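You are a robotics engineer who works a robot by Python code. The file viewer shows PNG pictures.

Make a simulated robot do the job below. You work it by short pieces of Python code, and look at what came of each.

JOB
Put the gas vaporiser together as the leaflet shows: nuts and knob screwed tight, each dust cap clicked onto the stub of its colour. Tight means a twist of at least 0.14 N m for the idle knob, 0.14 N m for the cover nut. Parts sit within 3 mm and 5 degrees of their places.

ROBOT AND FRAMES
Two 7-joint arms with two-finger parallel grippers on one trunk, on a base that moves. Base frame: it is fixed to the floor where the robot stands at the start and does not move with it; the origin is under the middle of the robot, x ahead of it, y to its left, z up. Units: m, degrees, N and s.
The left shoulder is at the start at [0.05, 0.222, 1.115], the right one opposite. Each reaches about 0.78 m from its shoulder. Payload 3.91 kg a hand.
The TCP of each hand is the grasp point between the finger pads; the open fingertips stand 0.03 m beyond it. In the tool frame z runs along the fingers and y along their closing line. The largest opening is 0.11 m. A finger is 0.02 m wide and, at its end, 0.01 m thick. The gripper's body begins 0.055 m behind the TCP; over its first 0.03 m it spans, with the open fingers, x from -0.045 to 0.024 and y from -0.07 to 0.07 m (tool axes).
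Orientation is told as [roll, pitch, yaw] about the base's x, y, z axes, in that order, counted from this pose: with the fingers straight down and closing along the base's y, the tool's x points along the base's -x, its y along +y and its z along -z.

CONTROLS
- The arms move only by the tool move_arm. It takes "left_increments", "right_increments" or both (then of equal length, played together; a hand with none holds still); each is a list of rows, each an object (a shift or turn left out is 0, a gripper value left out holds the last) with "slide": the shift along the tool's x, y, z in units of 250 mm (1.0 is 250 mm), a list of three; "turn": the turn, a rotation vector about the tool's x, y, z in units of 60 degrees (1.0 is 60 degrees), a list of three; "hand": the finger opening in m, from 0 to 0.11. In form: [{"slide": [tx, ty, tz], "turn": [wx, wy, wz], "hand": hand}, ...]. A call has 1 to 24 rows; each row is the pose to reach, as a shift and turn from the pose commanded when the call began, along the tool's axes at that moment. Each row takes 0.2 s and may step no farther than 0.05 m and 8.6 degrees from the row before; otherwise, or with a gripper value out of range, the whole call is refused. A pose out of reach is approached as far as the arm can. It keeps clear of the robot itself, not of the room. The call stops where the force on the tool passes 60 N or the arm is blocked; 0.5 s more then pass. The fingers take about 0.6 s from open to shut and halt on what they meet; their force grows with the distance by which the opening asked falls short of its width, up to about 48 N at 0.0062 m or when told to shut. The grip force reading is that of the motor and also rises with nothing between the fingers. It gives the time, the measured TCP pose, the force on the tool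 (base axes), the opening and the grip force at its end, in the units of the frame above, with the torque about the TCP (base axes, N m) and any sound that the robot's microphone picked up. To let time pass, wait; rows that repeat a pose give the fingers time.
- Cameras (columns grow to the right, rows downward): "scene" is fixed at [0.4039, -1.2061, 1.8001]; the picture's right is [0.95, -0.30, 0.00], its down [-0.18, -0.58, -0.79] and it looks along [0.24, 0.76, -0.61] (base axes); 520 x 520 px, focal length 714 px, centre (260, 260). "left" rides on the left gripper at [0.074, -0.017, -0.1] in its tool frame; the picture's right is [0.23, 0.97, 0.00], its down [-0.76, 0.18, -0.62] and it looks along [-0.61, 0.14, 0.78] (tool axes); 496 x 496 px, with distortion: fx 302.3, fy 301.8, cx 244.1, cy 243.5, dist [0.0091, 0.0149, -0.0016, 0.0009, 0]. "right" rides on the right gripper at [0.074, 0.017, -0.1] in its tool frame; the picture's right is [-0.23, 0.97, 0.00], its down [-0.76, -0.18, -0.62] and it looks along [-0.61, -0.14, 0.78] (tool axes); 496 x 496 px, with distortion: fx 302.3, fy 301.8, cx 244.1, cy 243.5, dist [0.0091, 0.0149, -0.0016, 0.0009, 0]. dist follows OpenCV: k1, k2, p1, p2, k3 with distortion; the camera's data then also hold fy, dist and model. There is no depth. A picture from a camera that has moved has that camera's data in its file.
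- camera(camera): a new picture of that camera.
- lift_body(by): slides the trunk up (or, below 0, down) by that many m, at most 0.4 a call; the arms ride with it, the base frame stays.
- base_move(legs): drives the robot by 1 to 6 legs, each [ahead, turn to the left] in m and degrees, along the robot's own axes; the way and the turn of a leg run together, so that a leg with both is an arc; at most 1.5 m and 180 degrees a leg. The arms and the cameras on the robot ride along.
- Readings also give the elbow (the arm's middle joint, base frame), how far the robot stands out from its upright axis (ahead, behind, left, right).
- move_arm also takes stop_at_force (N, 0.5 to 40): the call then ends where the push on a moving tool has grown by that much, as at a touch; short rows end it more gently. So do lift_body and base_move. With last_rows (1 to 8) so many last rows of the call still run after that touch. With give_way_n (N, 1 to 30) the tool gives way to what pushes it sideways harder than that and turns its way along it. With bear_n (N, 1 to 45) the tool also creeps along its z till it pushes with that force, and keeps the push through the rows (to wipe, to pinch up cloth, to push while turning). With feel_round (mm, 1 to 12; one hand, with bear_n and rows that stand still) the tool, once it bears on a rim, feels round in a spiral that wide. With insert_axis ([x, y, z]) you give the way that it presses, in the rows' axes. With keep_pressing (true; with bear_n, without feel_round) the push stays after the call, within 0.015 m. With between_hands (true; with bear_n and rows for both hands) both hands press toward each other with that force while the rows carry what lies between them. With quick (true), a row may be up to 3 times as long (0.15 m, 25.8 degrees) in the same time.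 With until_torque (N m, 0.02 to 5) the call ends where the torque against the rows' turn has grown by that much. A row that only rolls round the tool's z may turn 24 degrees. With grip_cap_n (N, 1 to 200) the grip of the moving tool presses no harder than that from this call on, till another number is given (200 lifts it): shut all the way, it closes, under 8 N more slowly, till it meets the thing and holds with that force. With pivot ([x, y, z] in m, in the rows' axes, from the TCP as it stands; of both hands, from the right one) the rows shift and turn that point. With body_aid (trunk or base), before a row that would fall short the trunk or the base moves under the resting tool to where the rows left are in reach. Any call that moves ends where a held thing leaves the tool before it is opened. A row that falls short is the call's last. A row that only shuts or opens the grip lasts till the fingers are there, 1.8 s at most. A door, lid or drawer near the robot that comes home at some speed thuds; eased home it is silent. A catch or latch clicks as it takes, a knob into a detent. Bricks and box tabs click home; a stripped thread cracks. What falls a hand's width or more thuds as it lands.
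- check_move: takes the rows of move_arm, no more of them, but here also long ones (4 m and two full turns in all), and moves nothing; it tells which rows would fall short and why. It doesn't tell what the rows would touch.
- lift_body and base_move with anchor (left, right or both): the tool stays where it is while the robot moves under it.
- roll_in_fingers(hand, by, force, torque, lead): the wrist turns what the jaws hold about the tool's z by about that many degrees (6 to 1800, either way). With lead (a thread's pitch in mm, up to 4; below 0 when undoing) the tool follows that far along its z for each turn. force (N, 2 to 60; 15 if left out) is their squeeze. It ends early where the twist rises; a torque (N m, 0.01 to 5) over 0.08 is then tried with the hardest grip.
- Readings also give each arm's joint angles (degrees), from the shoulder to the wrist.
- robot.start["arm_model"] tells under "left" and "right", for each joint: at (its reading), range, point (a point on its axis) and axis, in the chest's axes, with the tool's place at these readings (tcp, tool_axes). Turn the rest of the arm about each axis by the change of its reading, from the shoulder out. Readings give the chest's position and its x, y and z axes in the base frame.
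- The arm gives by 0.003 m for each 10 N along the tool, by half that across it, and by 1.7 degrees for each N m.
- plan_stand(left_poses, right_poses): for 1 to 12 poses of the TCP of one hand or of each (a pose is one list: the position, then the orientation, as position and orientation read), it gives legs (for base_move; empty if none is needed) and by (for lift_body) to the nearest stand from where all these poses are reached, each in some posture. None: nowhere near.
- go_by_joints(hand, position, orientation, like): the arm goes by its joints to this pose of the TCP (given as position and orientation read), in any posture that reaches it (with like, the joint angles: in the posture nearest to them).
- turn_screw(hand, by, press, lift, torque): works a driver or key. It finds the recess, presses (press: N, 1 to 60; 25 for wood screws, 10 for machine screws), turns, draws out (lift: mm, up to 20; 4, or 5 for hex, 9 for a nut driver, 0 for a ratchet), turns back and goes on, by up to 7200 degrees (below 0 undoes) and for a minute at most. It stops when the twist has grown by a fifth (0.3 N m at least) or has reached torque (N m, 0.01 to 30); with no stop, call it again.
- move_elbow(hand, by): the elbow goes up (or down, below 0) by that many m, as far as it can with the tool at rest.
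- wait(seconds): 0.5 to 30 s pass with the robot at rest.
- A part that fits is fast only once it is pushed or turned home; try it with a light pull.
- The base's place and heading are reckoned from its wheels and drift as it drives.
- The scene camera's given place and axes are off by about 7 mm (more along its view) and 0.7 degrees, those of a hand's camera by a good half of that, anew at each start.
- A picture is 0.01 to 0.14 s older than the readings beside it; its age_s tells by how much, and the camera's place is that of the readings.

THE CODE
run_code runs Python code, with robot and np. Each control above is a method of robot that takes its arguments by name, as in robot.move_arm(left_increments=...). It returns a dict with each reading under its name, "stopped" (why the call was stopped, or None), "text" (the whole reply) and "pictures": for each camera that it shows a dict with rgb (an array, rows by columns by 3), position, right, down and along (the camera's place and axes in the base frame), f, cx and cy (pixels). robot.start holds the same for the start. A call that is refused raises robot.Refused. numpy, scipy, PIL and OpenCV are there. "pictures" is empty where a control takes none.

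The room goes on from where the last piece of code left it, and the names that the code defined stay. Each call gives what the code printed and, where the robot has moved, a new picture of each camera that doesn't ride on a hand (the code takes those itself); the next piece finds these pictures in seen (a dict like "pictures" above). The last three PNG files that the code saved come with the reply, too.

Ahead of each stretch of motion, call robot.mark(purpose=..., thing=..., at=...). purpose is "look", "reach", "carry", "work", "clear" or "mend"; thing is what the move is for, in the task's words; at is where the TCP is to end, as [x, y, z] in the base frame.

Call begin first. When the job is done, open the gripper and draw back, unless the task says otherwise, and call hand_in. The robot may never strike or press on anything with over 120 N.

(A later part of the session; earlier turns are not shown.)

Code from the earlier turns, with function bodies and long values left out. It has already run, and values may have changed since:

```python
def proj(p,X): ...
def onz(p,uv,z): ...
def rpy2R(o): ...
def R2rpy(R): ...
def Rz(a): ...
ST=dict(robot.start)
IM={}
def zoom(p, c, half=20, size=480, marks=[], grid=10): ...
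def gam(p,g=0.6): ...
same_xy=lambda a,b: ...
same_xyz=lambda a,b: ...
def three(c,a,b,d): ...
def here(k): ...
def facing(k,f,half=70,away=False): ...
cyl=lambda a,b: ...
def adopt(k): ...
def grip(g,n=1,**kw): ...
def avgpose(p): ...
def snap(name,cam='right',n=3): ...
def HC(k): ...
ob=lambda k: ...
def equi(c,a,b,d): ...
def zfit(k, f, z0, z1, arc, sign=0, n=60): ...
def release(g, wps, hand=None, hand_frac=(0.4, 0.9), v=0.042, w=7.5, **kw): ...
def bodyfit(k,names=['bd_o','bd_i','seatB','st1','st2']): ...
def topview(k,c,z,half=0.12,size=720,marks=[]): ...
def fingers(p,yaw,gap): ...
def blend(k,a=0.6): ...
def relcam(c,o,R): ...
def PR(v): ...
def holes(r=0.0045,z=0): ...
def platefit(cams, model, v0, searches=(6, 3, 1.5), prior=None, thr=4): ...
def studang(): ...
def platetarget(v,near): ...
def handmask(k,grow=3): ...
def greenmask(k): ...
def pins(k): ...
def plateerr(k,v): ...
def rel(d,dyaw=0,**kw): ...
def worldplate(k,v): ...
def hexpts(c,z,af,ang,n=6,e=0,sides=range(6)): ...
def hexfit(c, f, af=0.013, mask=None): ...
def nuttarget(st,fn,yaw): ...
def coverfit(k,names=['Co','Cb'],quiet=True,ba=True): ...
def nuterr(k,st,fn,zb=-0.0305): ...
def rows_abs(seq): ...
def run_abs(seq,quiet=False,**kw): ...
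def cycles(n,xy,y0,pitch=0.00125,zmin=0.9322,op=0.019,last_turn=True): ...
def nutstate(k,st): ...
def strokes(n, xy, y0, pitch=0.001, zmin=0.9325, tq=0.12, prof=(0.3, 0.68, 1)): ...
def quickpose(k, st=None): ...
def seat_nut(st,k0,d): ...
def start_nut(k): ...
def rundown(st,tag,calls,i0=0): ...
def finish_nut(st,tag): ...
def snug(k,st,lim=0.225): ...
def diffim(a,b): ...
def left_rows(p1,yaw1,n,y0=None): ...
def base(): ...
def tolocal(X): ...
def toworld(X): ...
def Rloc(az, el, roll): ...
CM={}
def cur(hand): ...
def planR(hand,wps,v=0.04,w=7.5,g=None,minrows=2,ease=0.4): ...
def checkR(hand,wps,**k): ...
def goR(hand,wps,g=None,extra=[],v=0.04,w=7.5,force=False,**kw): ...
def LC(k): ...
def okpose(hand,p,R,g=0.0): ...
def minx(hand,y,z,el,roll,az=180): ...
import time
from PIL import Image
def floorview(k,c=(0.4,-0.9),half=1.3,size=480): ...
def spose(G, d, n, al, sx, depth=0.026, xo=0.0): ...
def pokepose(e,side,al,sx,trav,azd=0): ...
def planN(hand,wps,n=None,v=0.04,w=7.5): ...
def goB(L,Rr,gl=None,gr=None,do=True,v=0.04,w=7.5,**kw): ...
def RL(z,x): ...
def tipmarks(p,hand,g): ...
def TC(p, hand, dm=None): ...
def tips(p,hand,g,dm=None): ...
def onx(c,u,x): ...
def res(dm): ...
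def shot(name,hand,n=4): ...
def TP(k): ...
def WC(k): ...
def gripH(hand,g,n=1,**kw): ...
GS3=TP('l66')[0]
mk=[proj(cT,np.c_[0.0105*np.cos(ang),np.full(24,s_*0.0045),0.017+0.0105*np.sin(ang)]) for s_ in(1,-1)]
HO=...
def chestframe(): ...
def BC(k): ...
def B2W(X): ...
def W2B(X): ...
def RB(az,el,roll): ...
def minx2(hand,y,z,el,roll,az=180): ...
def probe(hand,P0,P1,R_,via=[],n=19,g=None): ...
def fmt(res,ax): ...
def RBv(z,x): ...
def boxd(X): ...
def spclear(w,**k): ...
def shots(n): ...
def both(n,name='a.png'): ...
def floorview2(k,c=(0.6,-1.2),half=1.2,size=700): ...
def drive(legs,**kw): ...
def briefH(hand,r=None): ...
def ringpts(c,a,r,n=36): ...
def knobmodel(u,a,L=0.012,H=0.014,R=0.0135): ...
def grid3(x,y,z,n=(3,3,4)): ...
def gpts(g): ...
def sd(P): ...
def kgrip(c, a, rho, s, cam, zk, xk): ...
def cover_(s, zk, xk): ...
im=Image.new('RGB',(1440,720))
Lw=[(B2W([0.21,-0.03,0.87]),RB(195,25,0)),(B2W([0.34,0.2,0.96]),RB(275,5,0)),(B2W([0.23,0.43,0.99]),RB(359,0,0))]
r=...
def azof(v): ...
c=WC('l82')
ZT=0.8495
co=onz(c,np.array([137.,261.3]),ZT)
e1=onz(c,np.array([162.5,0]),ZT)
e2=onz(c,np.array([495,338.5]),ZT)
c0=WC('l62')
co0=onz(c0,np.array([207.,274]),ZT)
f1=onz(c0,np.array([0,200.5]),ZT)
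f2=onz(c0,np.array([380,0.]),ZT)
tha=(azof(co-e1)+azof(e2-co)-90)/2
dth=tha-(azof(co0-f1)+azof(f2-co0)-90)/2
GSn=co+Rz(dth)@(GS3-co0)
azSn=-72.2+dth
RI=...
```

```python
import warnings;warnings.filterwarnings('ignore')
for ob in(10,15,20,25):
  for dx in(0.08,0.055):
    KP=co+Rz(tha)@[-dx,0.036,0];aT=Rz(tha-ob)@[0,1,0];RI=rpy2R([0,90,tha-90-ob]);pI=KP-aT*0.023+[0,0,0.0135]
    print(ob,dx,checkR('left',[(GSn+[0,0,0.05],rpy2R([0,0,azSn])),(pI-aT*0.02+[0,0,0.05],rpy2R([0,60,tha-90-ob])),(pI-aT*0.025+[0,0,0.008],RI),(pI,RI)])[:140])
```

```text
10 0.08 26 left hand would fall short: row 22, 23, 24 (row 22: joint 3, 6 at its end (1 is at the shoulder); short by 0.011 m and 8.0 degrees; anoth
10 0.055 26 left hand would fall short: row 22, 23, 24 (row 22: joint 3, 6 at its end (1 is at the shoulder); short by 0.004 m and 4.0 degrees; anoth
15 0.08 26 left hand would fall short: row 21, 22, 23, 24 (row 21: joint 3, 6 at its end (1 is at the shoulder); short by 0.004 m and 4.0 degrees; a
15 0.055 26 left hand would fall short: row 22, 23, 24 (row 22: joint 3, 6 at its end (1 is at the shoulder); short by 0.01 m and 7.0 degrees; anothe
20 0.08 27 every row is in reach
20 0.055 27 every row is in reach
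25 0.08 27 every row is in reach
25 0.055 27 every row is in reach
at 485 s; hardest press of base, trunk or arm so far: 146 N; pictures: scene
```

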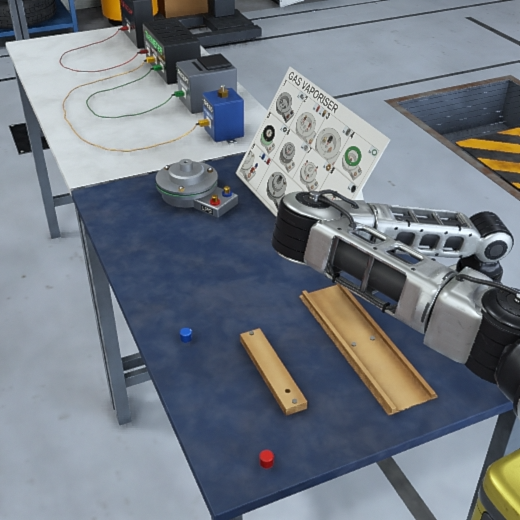

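```python
ob=22;KP=co+Rz(tha)@[-0.08,0.033,0.0135];RP=rpy2R([0,0,tha-ob]);pP=KP-RP@[0.002,-0.0062,0.0245]
robot.mark(purpose='mend',thing='idle knob',at=list(map(float,pP)))
r=goR('left',[(pP+[-0.003,0,0.04],RP),(pP+[0,0,0.007],RP)],v=0.03)
r=goR('left',[(pP+[0,0,-0.003],RP)],v=0.002,stop_at_force=2)
shots(83)
im=Image.new('RGB',(1440,720));im.paste(zoom(IM['l83'],(238,200),60,720),(0,0));im.paste(zoom(IM['r83'],proj(WC('r83'),KP),25,720,marks=[proj(WC('r83'),KP)]),(720,0));im.save('a.png')
```

```text
t 486.7 left body [0.3084 0.399  0.8952] pos [1.1111, -0.5062, 0.8952] [-0.1, 0.0, -16.6] F [0.1, -0.1, 0.7] gap 0.0282 10.5 q [72.7, 87.2, -102.6, 115.7, 75.3, -63.7, 6.1] chest [0.8728, -0.9506, 1.2312]
   None ["left joints allow a turn about the tool's z of: [170.0, -160.0]", 'hardest press of base, trunk or arm so far: 146 N', 'stops so far: 2']
t 488.4 left body [0.3083 0.3996 0.8894] pos [1.1109, -0.5057, 0.8894] [-0.1, 0.0, -16.6] F [0.4, -0.4, 0.9] gap 0.0282 11.0 q [71.9, 86.5, -103.0, 115.1, 74.7, -62.6, 6.4] chest [0.8728, -0.9507, 1.2312]
   stopped in row 6 (left hand): the force on the tool changed by as much as was asked; the commanded pose now lies on the row's line, as far along as the tool got ["left joints allow a turn about the tool's z of: [170.0, -160.0]", 'hardest press of base, trunk or arm so far: 146 N', 'stops so far: 2', "stopped in row 6 (left hand): the force on the tool changed by as much as was asked; the commanded pose now lies on the row's line, as far along as the tool got"]
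at 488 s; hardest press of base, trunk or arm so far: 146 N; pictures: scene, a.png
```

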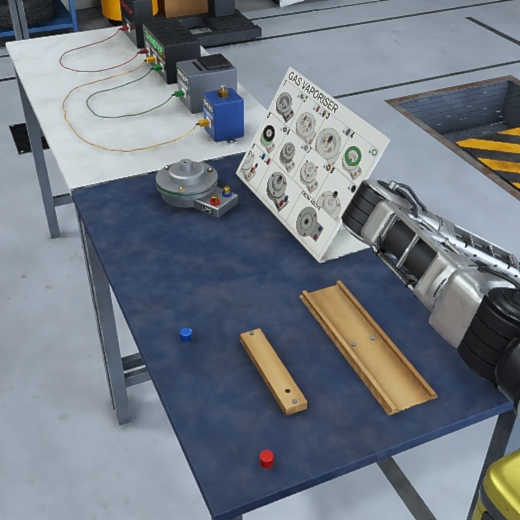

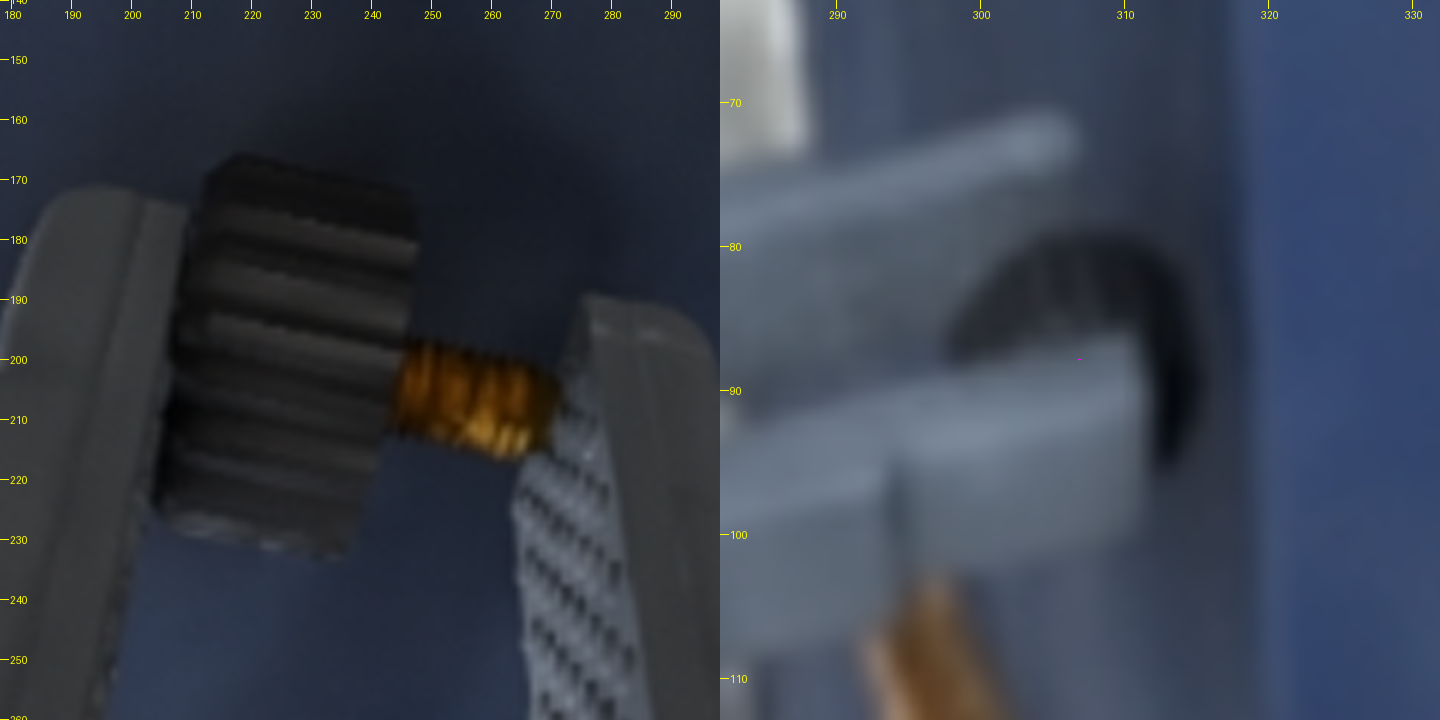

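```python
r=gripH('left',0.04)
shots(84)
d=np.abs(IM['l84']['rgb'][175:225,215:240].astype(float)-IM['l83']['rgb'][175:225,215:240]).mean();print('change',d)
tr,Rr=TP('r84')
# same relative pose of the hands as at the first hand-over
pl_,Rl_=HO['left'];pr_,Rr_=HO['right'];pB=tr+Rr@Rr_.T@(pl_-pr_);RBk=Rr@Rr_.T@Rl_
print(W2B(pB),R2rpy(RBk))
im=Image.new('RGB',(1440,720));im.paste(zoom(IM['l84'],(238,200),60,720),(0,0));im.paste(zoom(IM['r84'],(243,165),80,720,marks=mk),(720,0));im.save('a.png')
```

```text
t 488.7 left body [0.3081 0.3995 0.8893] pos [1.1108, -0.5057, 0.8893] [-0.1, 0.0, -16.6] F [0.2, -0.3, 0.0] gap 0.04 0.2 q [71.9, 86.5, -103.0, 115.1, 74.7, -62.6, 6.4] chest [0.8729, -0.9506, 1.2312]
   None ['left_mean force: [-0.23, -0.51, 0.47]', 'right_mean force: [0.03, 0.34, -0.55]', "left joints allow a turn about the tool's z of: [170.0, -160.0]", 'hardest press of base, trunk or arm so far: 146 N', 'stops so far: 2']
change 7.971733333333333
[0.3623 0.0408 0.9847] [  0.2582  -0.3203 -80.1417]
at 489 s; hardest press of base, trunk or arm so far: 146 N; pictures: scene, a.png
```

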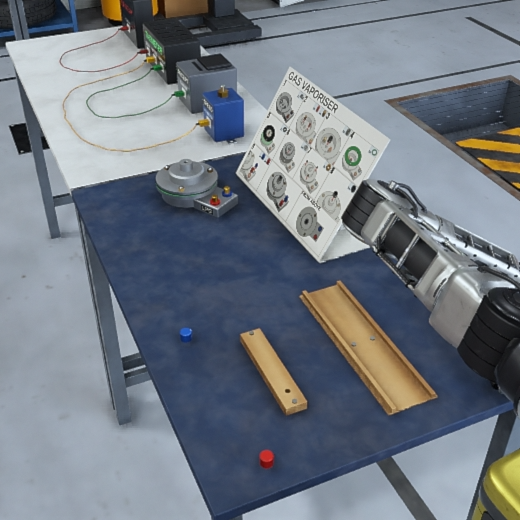

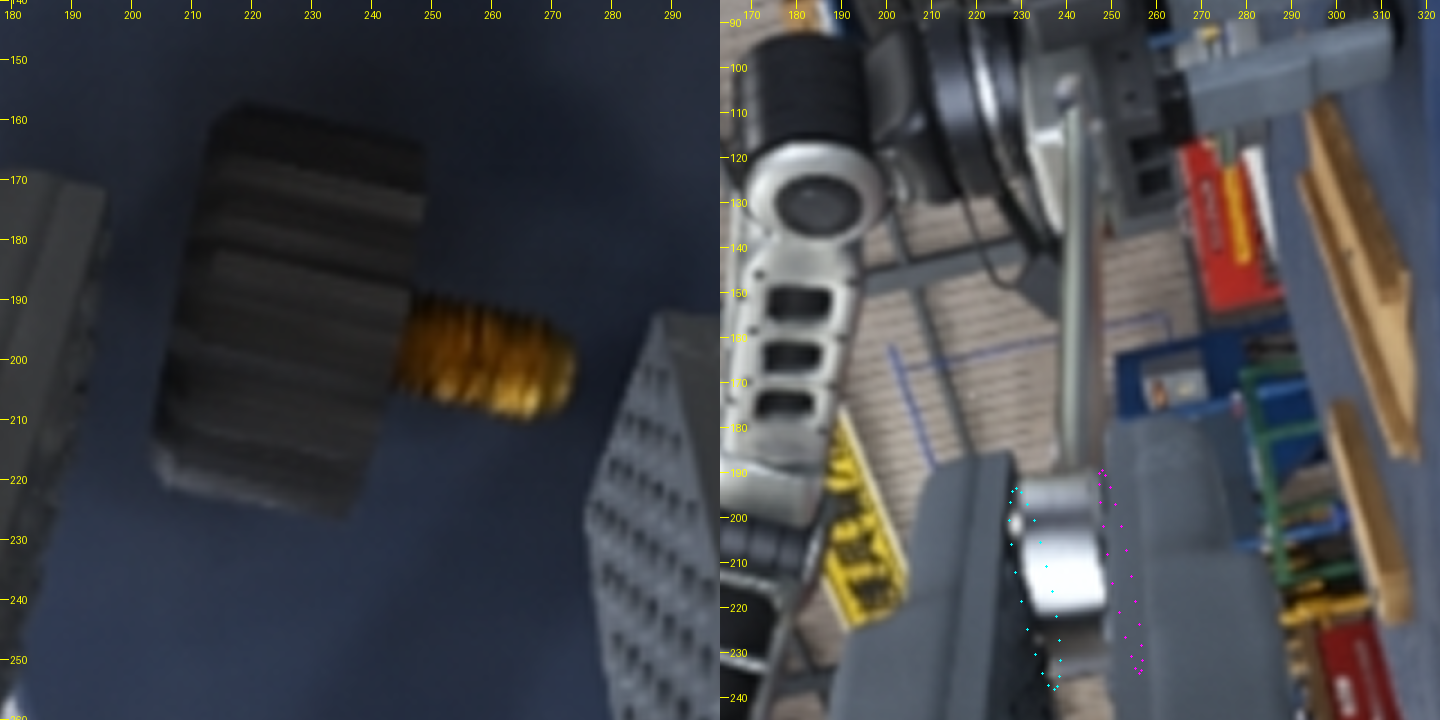

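```python
shot('l85','left');time.sleep(1.5);shot('l86','left')
im=Image.new('RGB',(1440,720));[im.paste(zoom(IM[k],(238,180),70,720),(720*i,0)) for i,k in enumerate(['l85','l86'])];im.save('a.png')
```

```text
at 489 s; hardest press of base, trunk or arm so far: 146 N; pictures: a.png
```

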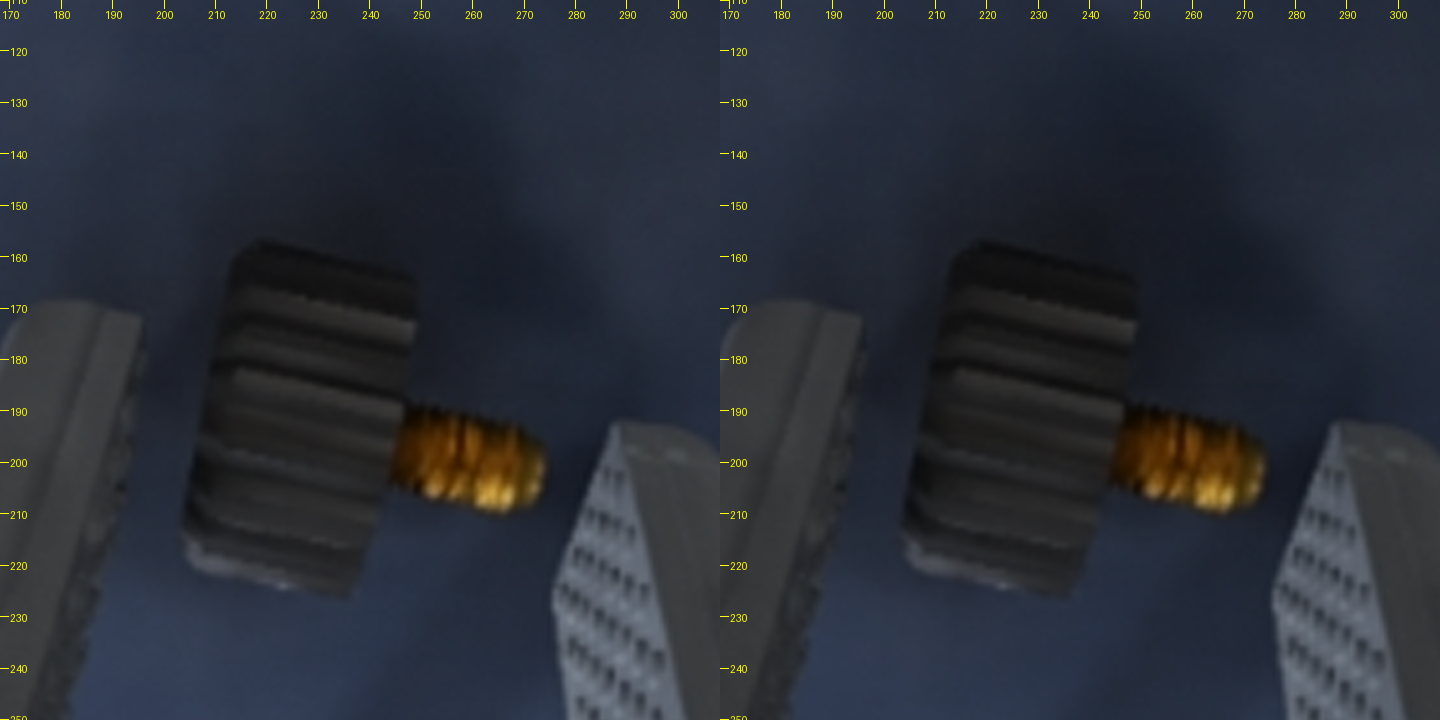

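```python
p0,R0_=cur('left')
robot.mark(purpose='mend',thing='spanner',at=list(map(float,pB)))
r=goR('left',[(p0+[0,0,0.04],R0_),(B2W([0.34,0.27,1.02]),rpy2R([0,0,-45])),(pB+[0,0.015,0.035],rpy2R([0,0,-77])),(pB+[0,0,0.008],RBk)],g=0.04)
shots(87)
tl,Rl=TP('l87');tr,Rr=TP('r87');print(Rr.T@(tl-tr),Rr_.T@(pl_-pr_))
im=Image.new('RGB',(1488,992))
im.paste(Image.fromarray(IM['l70']['rgb']),(0,0));im.paste(Image.fromarray(IM['l87']['rgb']),(496,0));im.paste(zoom(IM['r70'],(243,150),60,496),(0,496));im.paste(zoom(IM['r87'],(243,150),60,496),(496,496))
line=np.array([tl+Rl@[x,0,0.0345] for x in np.linspace(-0.08,0.07,16)]);im.paste(zoom(IM['l87'],(248,160),160,496,marks=[proj(WC('l87'),line)],grid=50),(992,0));im.save('a.png')
```

```text
t 492.1 left body [0.3618 0.0383 0.9939] pos [1.2235, -0.8517, 0.9939] [0.2, -0.1, -80.0] F [0.0, -0.2, -0.4] gap 0.04 0.0 q [83.6, 24.1, -92.6, 111.0, 82.3, -87.1, -2.3] chest [0.873, -0.9492, 1.2309]
   None ["left joints allow a turn about the tool's z of: [170.0, -180.0]", 'hardest press of base, trunk or arm so far: 146 N', 'stops so far: 2']
[ 0.0002 -0.0365  0.0983] [ 0.0006 -0.0273  0.1006]
at 492 s; hardest press of base, trunk or arm so far: 146 N; pictures: scene, a.png
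```

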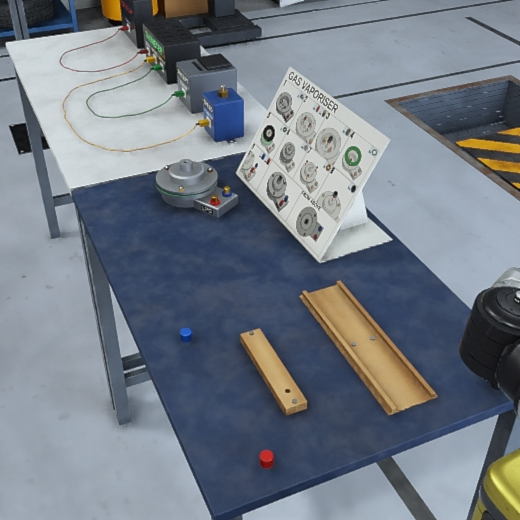

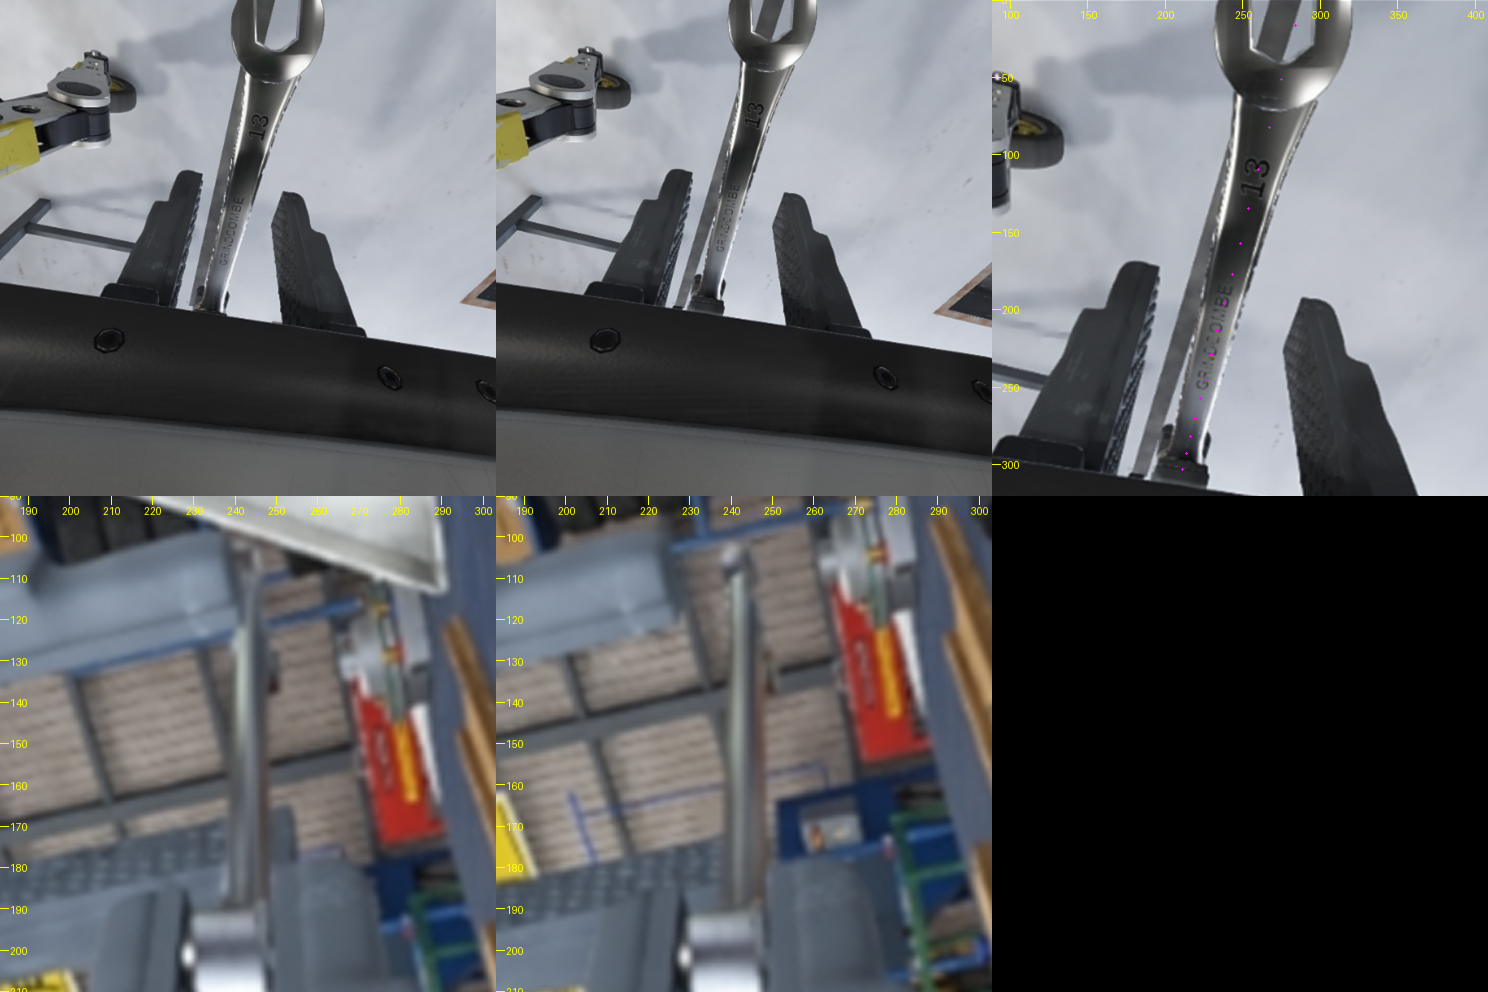

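```python
p0,R0_=cur('left')
r=goR('left',[(p0+[0,0.001,-0.0092],R0_)],g=0.022,v=0.012)
shots(88);tl,Rl=TP('l88');tr,Rr=TP('r88');rel_=Rr.T@(tl-tr);print(rel_)
if abs(rel_[1]+0.0273)<0.0013 and abs(rel_[0])<0.002:
    r=gripH('left',0.0,grip_cap_n=35)
shots(89)
im=Image.new('RGB',(1488,992))
for i,k in enumerate(['69','88','89']): im.paste(Image.fromarray(IM['l'+k]['rgb']),(496*i,0));im.paste(zoom(IM['r'+k],(243,150),60,496),(496*i,496))
im.save('a.png')
```

```text
t 492.9 left body [0.3607 0.0381 0.9826] pos [1.2223, -0.8521, 0.9826] [0.5, -0.3, -80.3] F [0.1, -0.3, -0.2] gap 0.0282 0.0 q [82.5, 24.3, -93.4, 111.3, 80.6, -86.2, -2.1] chest [0.8728, -0.9492, 1.2309]
   None ["left joints allow a turn about the tool's z of: [170.0, -180.0]", 'hardest press of base, trunk or arm so far: 146 N', 'stops so far: 2']
[-0.0002 -0.0257  0.0991]
at 493 s; hardest press of base, trunk or arm so far: 146 N; pictures: scene, a.png
```

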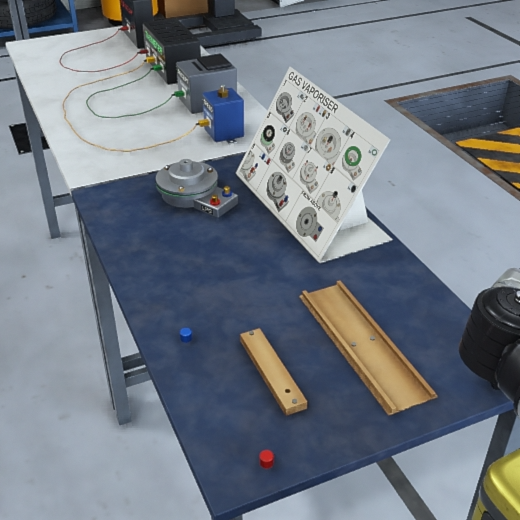

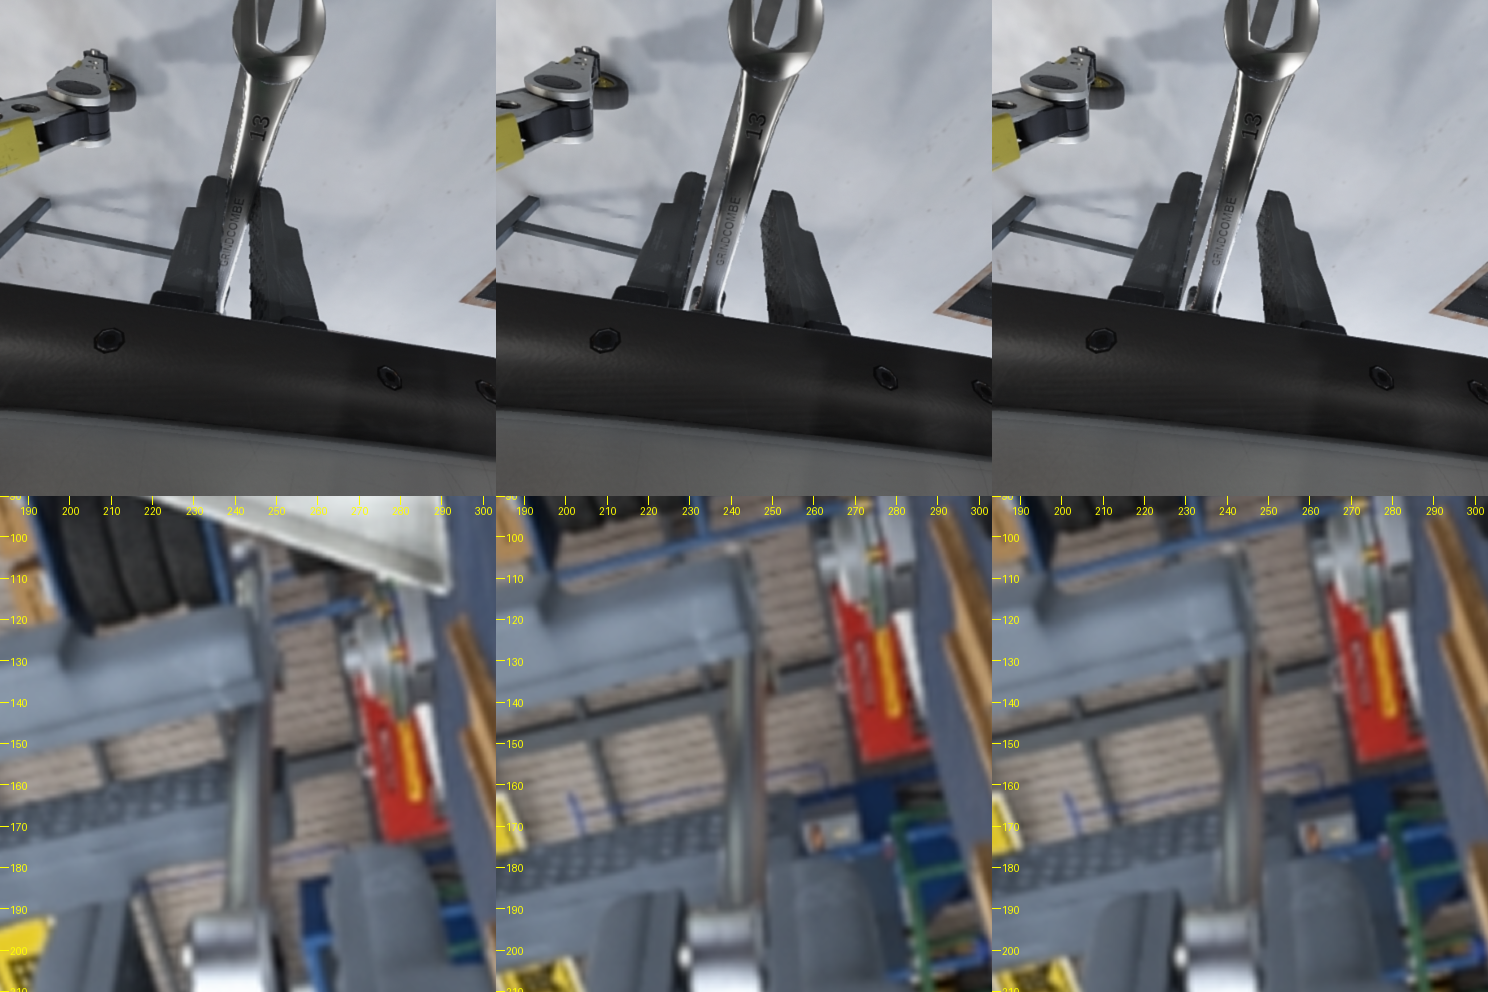

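```python
r=gripH('left',0.0,grip_cap_n=35)
if 0.011<ST['left_finger_gap']<0.016 and ST['left_finger_force']>20:
    r=gripH('right',0.04)
    shots(90)
    RSn=rpy2R([0,0,azSn]);p0,R0_=cur('left')
    robot.mark(purpose='carry',thing='spanner',at=list(map(float,GSn)))
    r=goR('left',[(p0+R0_[:,0]*0.06,R0_),(B2W([0.37,0.35,0.985]),rpy2R([0,0,-76])),(GSn+[0.004,-0.02,0.055],RSn),(GSn+[0,0,0.007],RSn)],v=0.035)
shots(91);both(91)
```

```text
t 493.9 left body [0.3608 0.0386 0.9825] pos [1.2224, -0.8516, 0.9825] [0.5, -0.3, -80.3] F [1.0, -0.1, 0.4] gap 0.0128 32.3 q [82.5, 24.4, -93.4, 111.3, 80.7, -86.1, -2.3] chest [0.8729, -0.9492, 1.2309]
   None ['left_mean force: [-0.04, 0.02, -0.01]', 'right_mean force: [0.2, -0.18, -0.91]', "left joints allow a turn about the tool's z of: [170.0, -180.0]", 'hardest press of base, trunk or arm so far: 146 N', 'stops so far: 2']
t 494.5 right body [ 0.3612 -0.0602  0.9585] pos [1.2391, -0.9489, 0.9585] [-89.8, 0.0, -170.7] F [0.2, -0.3, 0.3] gap 0.0397 0.1 q [51.6, 51.8, -93.7, 98.0, 3.3, 43.7, -43.8] chest [0.8729, -0.9492, 1.2309]
   None ['left_mean force: [0.26, 0.23, 0.21]', 'right_mean force: [0.24, 0.0, -0.48]', "right joints allow a turn about the tool's z of: [250.0, -170.0]", 'hardest press of base, trunk or arm so far: 146 N', 'stops so far: 2']
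t 498.8 left body [0.3461 0.5929 0.8862] pos [1.1163, -0.3073, 0.8862] [0.2, -0.2, -73.0] F [-0.6, 0.1, -0.1] gap 0.0128 32.1 q [73.6, 82.9, -102.9, 71.2, 98.4, -61.6, -96.3] chest [0.8728, -0.9492, 1.2304]
   None ["left joints allow a turn about the tool's z of: [70.0, -260.0]", 'hardest press of base, trunk or arm so far: 146 N', 'stops so far: 2']
at 499 s; hardest press of base, trunk or arm so far: 146 N; pictures: scene, a.png
```

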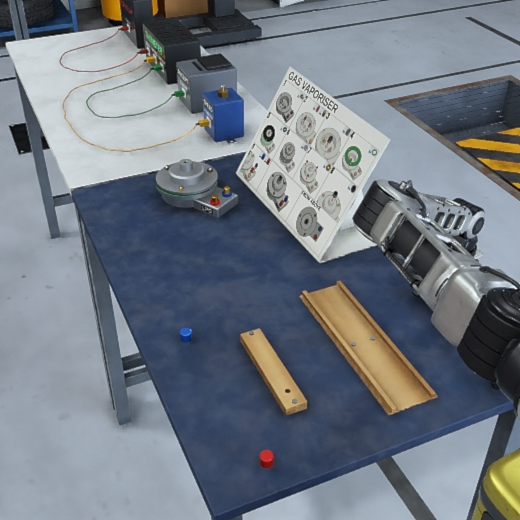

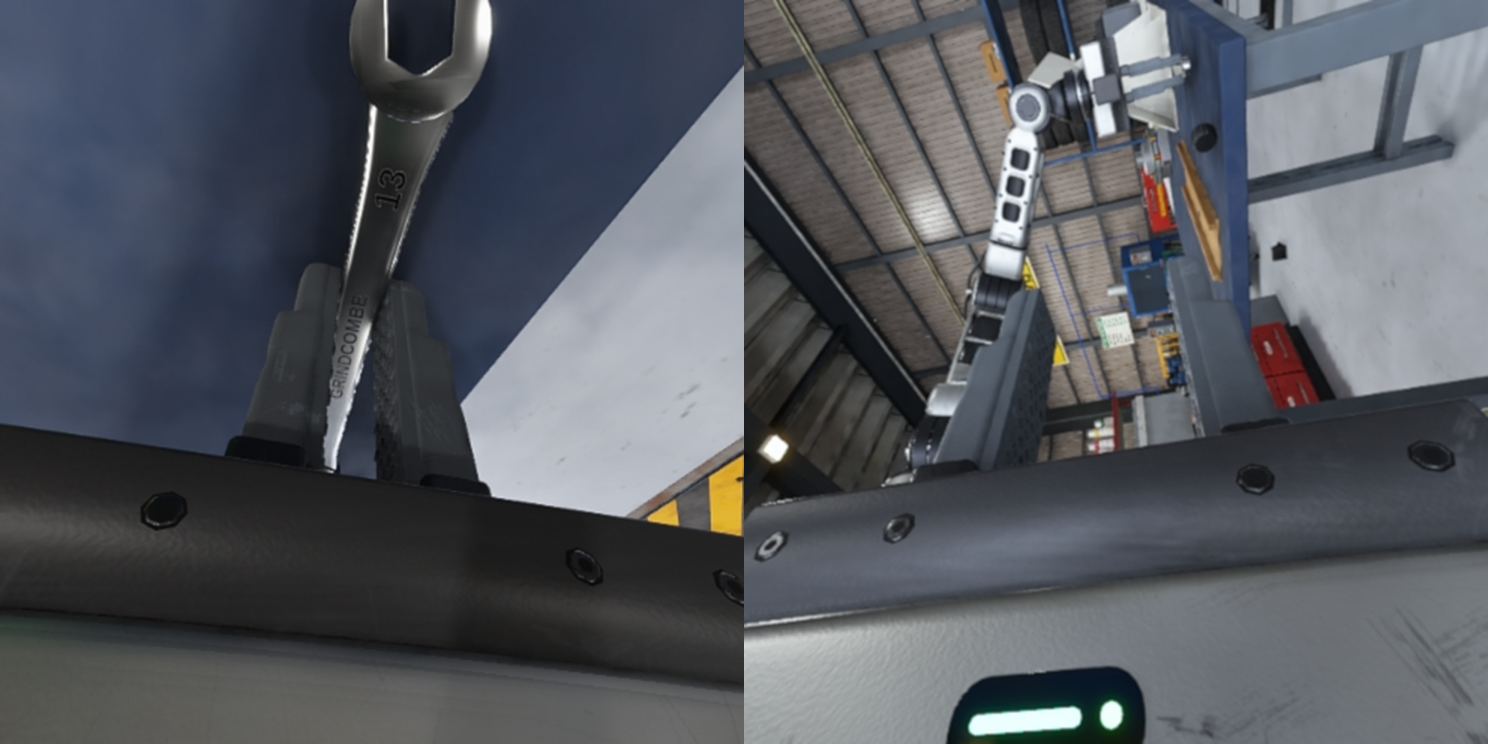

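```python
r=goR('left',[(GSn+[0,0,-0.002],RSn)],v=0.003,stop_at_force=3)
robot.mark(purpose='clear',thing='spanner',at=list(map(float,GSn+[0,0,0.05])))
r=gripH('left',0.045)
shots(92)
t,Rt=TP('l86');cT=TC(IM['l86'],'left');en=onz(cT,np.array([272.,202.]),0.0253);un=onz(cT,np.array([245.,197.]),0.0253);print(en,un)
aT=Rt@[0,1,0];aT[2]=0;KU=t+Rt@un;print('underside',KU,azof(aT),azof(Rt@(en-un)))
RI=rpy2R([0,90,azof(aT)-180]);pI=KU-aT*0.0315
def tabled(P):
    q=(P-co)@Rz(tha);lo=np.array([-0.63,0,-0.08]);hi=np.array([0,1.0,0.001]);d=np.maximum(lo-q,q-hi)
    return (np.linalg.norm(np.maximum(d,0),axis=1)+np.minimum(d.max(1),0)).min()
F,B=gpts(0.045);FB=np.r_[F,B]
p0,R0_=cur('left')
wI=[(p0+[0,-0.005,0.04],R0_),(pI-aT*0.02+[0,0,0.06],rpy2R([0,55,azof(aT)-175])),(pI-aT*0.035+[0,0,0.002],RI)]
ps=planR('left',wI);print(np.array([tabled(p+FB@R.T) for p,R in ps]));print(np.array([np.linalg.norm(p+FB@R.T-(KU-aT*0.008),axis=1).min() for p,R in ps]))
print(tabled(pI+F@RI.T),tabled(pI+B@RI.T));print(checkR('left',wI+[(pI,RI)]))
both(92)
```

```text
t 500.6 left body [0.3465 0.5937 0.8799] pos [1.1165, -0.3069, 0.8799] [0.2, -0.2, -73.0] F [0.4, -0.3, 0.9] gap 0.0128 32.0 q [72.4, 82.3, -103.0, 70.5, 98.9, -60.4, -96.5] chest [0.8728, -0.9497, 1.2308]
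   stopped in row 5 (left hand): the force on the tool changed by as much as was asked; the commanded pose now lies on the row's line, as far along as the tool got ["left joints allow a turn about the tool's z of: [70.0, -260.0]", 'hardest press of base, trunk or arm so far: 146 N', 'stops so far: 2', "stopped in row 5 (left hand): the force on the tool changed by as much as was asked; the commanded pose now lies on the row's line, as far along as the tool got"]
t 501.1 left body [0.3442 0.5939 0.8797] pos [1.1142, -0.307, 0.8797] [0.2, -0.2, -73.0] F [-0.6, -0.3, 0.0] gap 0.0451 0.1 q [72.4, 82.5, -103.0, 70.6, 98.9, -60.4, -96.6] chest [0.8728, -0.9496, 1.2309]
   None ['left_mean force: [0.34, 0.06, -0.01]', 'right_mean force: [-0.03, 0.14, 0.11]', "left joints allow a turn about the tool's z of: [70.0, -260.0]", 'hardest press of base, trunk or arm so far: 146 N', 'stops so far: 2']
[0.0057 0.0144 0.0253] [0.0054 0.0019 0.0253]
underside [ 1.1068 -0.5026  0.8641] 73.46639084647293 74.88823389382557
[0.0145 0.039  0.0385 0.0384 0.0387 0.0395 0.0407 0.0424 0.0445 0.0472 0.0481 0.0429 0.0333 0.0211 0.0107 0.0056]
[0.1693 0.1782 0.1609 0.136  0.109  0.0888 0.0616 0.0396 0.0377 0.0449 0.0473 0.0451 0.0407 0.0371 0.0363 0.0364]
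0.0035968247973235954 0.010893918401514614
17 every row is in reach
at 501 s; hardest press of base, trunk or arm so far: 146 N; pictures: scene, a.png
```

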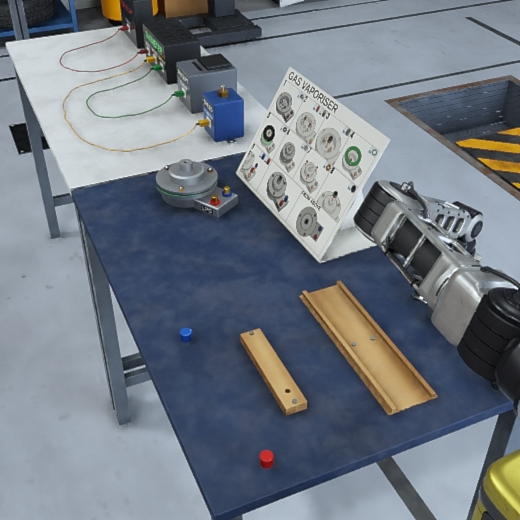

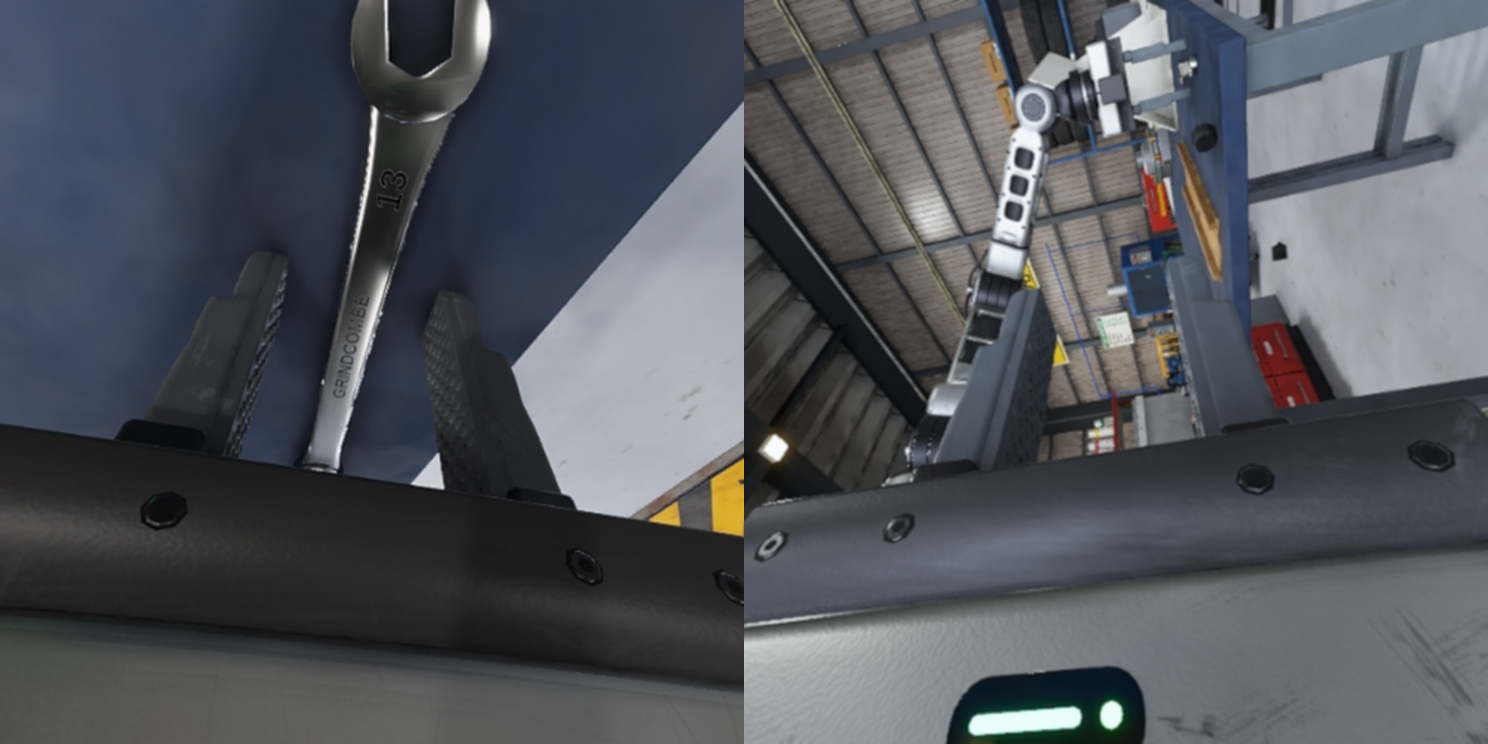

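```python
wI=[(p0+[0,-0.005,0.04],R0_),(pI-aT*0.02+[0,0,0.065],rpy2R([0,55,azof(aT)-175])),(pI-aT*0.035+[0,0,0.006],RI)]
robot.mark(purpose='reach',thing='idle knob',at=list(map(float,pI)))
r=goR('left',wI,g=0.045)
shots(93)
def knobmodel(u,a,L=0.0125,H=0.0155,R=0.0135): return [ringpts(u,a,R),ringpts(u-a*H,a,R-0.001),np.r_[ringpts(u+a*L,a,0.004,16),ringpts(u,a,0.004,16)]]
im=Image.new('RGB',(1440,720));im.paste(zoom(IM['l93'],proj(WC('l93'),KU),45,720,marks=[proj(WC('l93'),m) for m in knobmodel(KU,aT)]),(0,0));im.paste(zoom(IM['r93'],proj(WC('r93'),KU),45,720,marks=[proj(WC('r93'),m) for m in knobmodel(KU,aT)]),(720,0));im.save('a.png')
t,Rt=TP('l93');print(Rt.T@(KU-t),Rt.T@aT)
```

```text
t 507.6 left body [0.2754 0.3411 0.8696] pos [1.0882, -0.5678, 0.8696] [-173.3, 89.7, 80.1] F [-0.9, -0.1, 0.1] gap 0.0451 0.1 q [-20.5, 22.2, -31.2, 103.8, -80.7, -98.9, -74.7] chest [0.8729, -0.9497, 1.2307]
   None ["left joints allow a turn about the tool's z of: [100.0, -240.0]", 'hardest press of base, trunk or arm so far: 146 N', 'stops so far: 2']
[-0.0062 -0.0004  0.0684] [-0.0062 -0.0001  1.    ]
at 508 s; hardest press of base, trunk or arm so far: 146 N; pictures: scene, a.png
```

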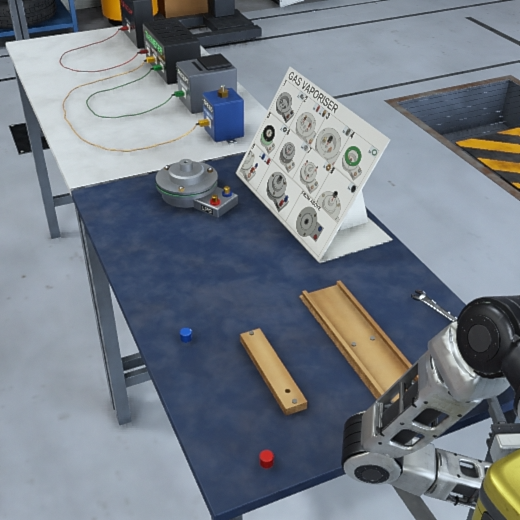

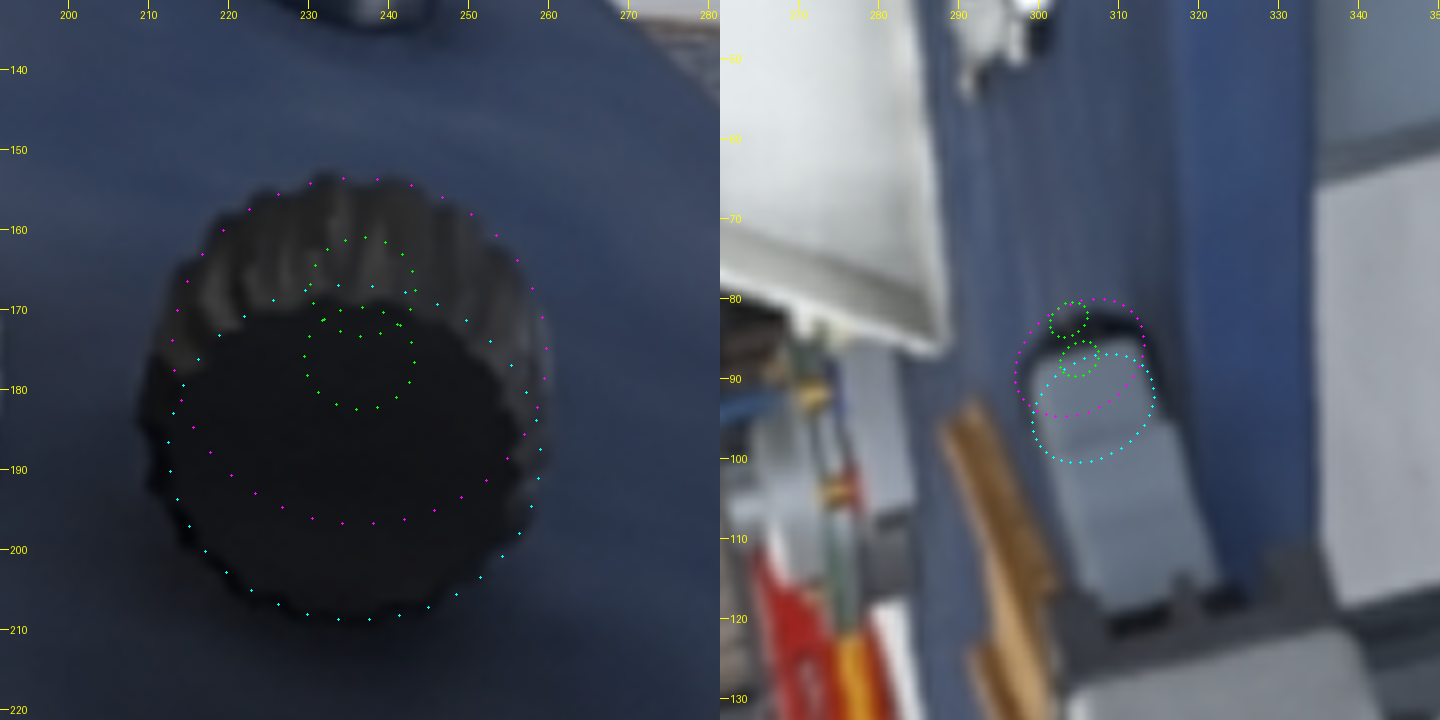

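```python
p0,R0_=cur('left');tgt=pI+Rt[:,1]*(-0.0006)
cmd=tgt+0.5*(p0-t)
r=goR('left',[(cmd-aT*0.015+[0,0,0.001],RI),(cmd,RI)],g=0.038,v=0.012,stop_at_force=4)
shots(94)
t,Rt=TP('l94');print(Rt.T@(KU-t),Rt.T@aT)
cT=TC(IM['l94'],'left')
im=Image.new('RGB',(1440,720));im.paste(zoom(IM['l94'],(238,210),50,720,marks=[proj(cT,m) for m in knobmodel(np.array([0,0,0.0315]),np.array([0,0,1.]),R=0.014)]),(0,0));im.paste(zoom(IM['r94'],proj(WC('r94'),KU),20,720,marks=[proj(WC('r94'),m) for m in knobmodel(KU,aT)]),(720,0));im.save('a.png')
```

```text
t 509.5 left body [0.2921 0.3743 0.8631] pos [1.0991, -0.5323, 0.8631] [-172.2, 89.6, 81.4] F [-0.4, 1.3, -0.1] gap 0.0385 0.0 q [-19.3, 25.2, -27.7, 101.6, -76.5, -95.2, -72.7] chest [0.8728, -0.9497, 1.2307]
   None ["left joints allow a turn about the tool's z of: [100.0, -240.0]", 'hardest press of base, trunk or arm so far: 146 N', 'stops so far: 2']
[ 0.0007 -0.0009  0.0311] [-0.0062  0.0017  1.    ]
at 510 s; hardest press of base, trunk or arm so far: 146 N; pictures: scene, a.png
```

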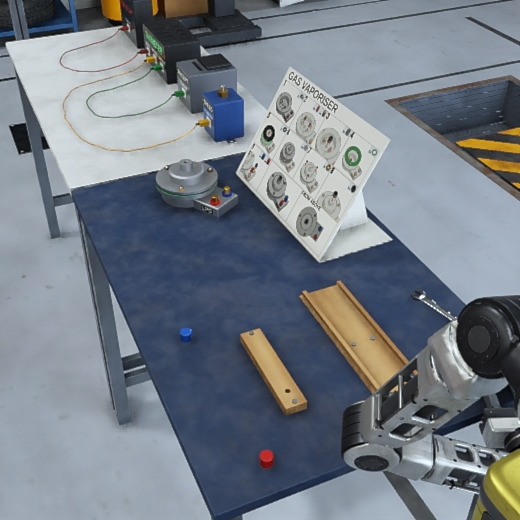

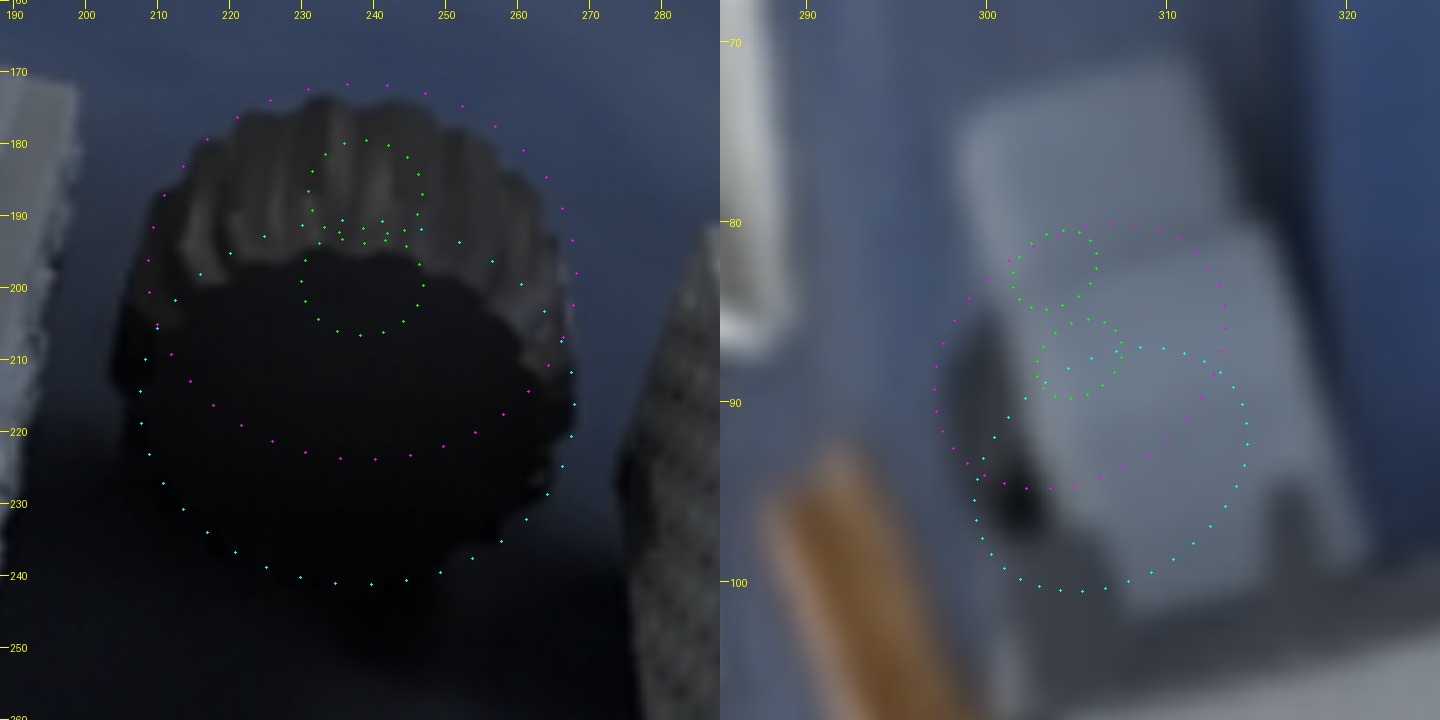

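```python
print(IM['r49']['ori'],IM['r50']['ori'])
r=gripH('left',0.0,grip_cap_n=15)
shots(95)
p0,R0_=cur('left')
wU=[(p0+[0,0,0.02],R0_),(B2W([0.33,0.30,0.95]),rpy2R([0,55,-100])),(B2W([0.37,0.12,1.0]),RB(270,0,0))]
ps=planR('left',wU);F,B=gpts(0.027);FB=np.r_[F,B,[[0,0,0.044]]];print(np.array([tabled(p+FB@R.T) for p,R in ps]));print(checkR('left',wU))
im=Image.new('RGB',(1440,720));[im.paste(zoom(gam(IM[k]['rgb']) if False else IM[k],(238,210),50,720,marks=[proj(cT,m) for m in knobmodel(np.array([0,0,0.0315]),np.array([0,0,1.]),R=0.014)]),(720*i,0)) for i,k in enumerate(['l94','l95'])];im.save('a.png')
```

```text
[-0.2  0.1 50.1] [ 0.8 -0.7 48.4]
t 510.9 left body [0.2922 0.3744 0.8631] pos [1.0992, -0.5321, 0.8631] [-170.3, 89.7, 83.2] F [-0.6, 0.2, -0.3] gap 0.0265 12.0 q [-19.3, 25.2, -27.7, 101.6, -76.5, -95.2, -72.7] chest [0.8728, -0.9496, 1.2307]
   None ['left_mean force: [-0.08, 0.08, -0.04]', 'right_mean force: [0.06, 0.22, -0.01]', "left joints allow a turn about the tool's z of: [100.0, -240.0]", 'hardest press of base, trunk or arm so far: 146 N', 'stops so far: 2']
[0.0097 0.0186 0.0467 0.0586 0.0664 0.0755 0.0868 0.1024 0.1215 0.1433 0.1674 0.1935 0.2211 0.2425 0.253 ]
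15 left hand would fall short: row 8, 9, 10, 11, 12, 13, 14, 15 (row 8: the arm would meet the robot's body; short by 0.01 m and 3.0 degrees; another posture of the arm reaches the last pose; with body_aid the robot looks for a place from which the rows are in reach)
at 511 s; hardest press of base, trunk or arm so far: 146 N; pictures: scene, a.png
```

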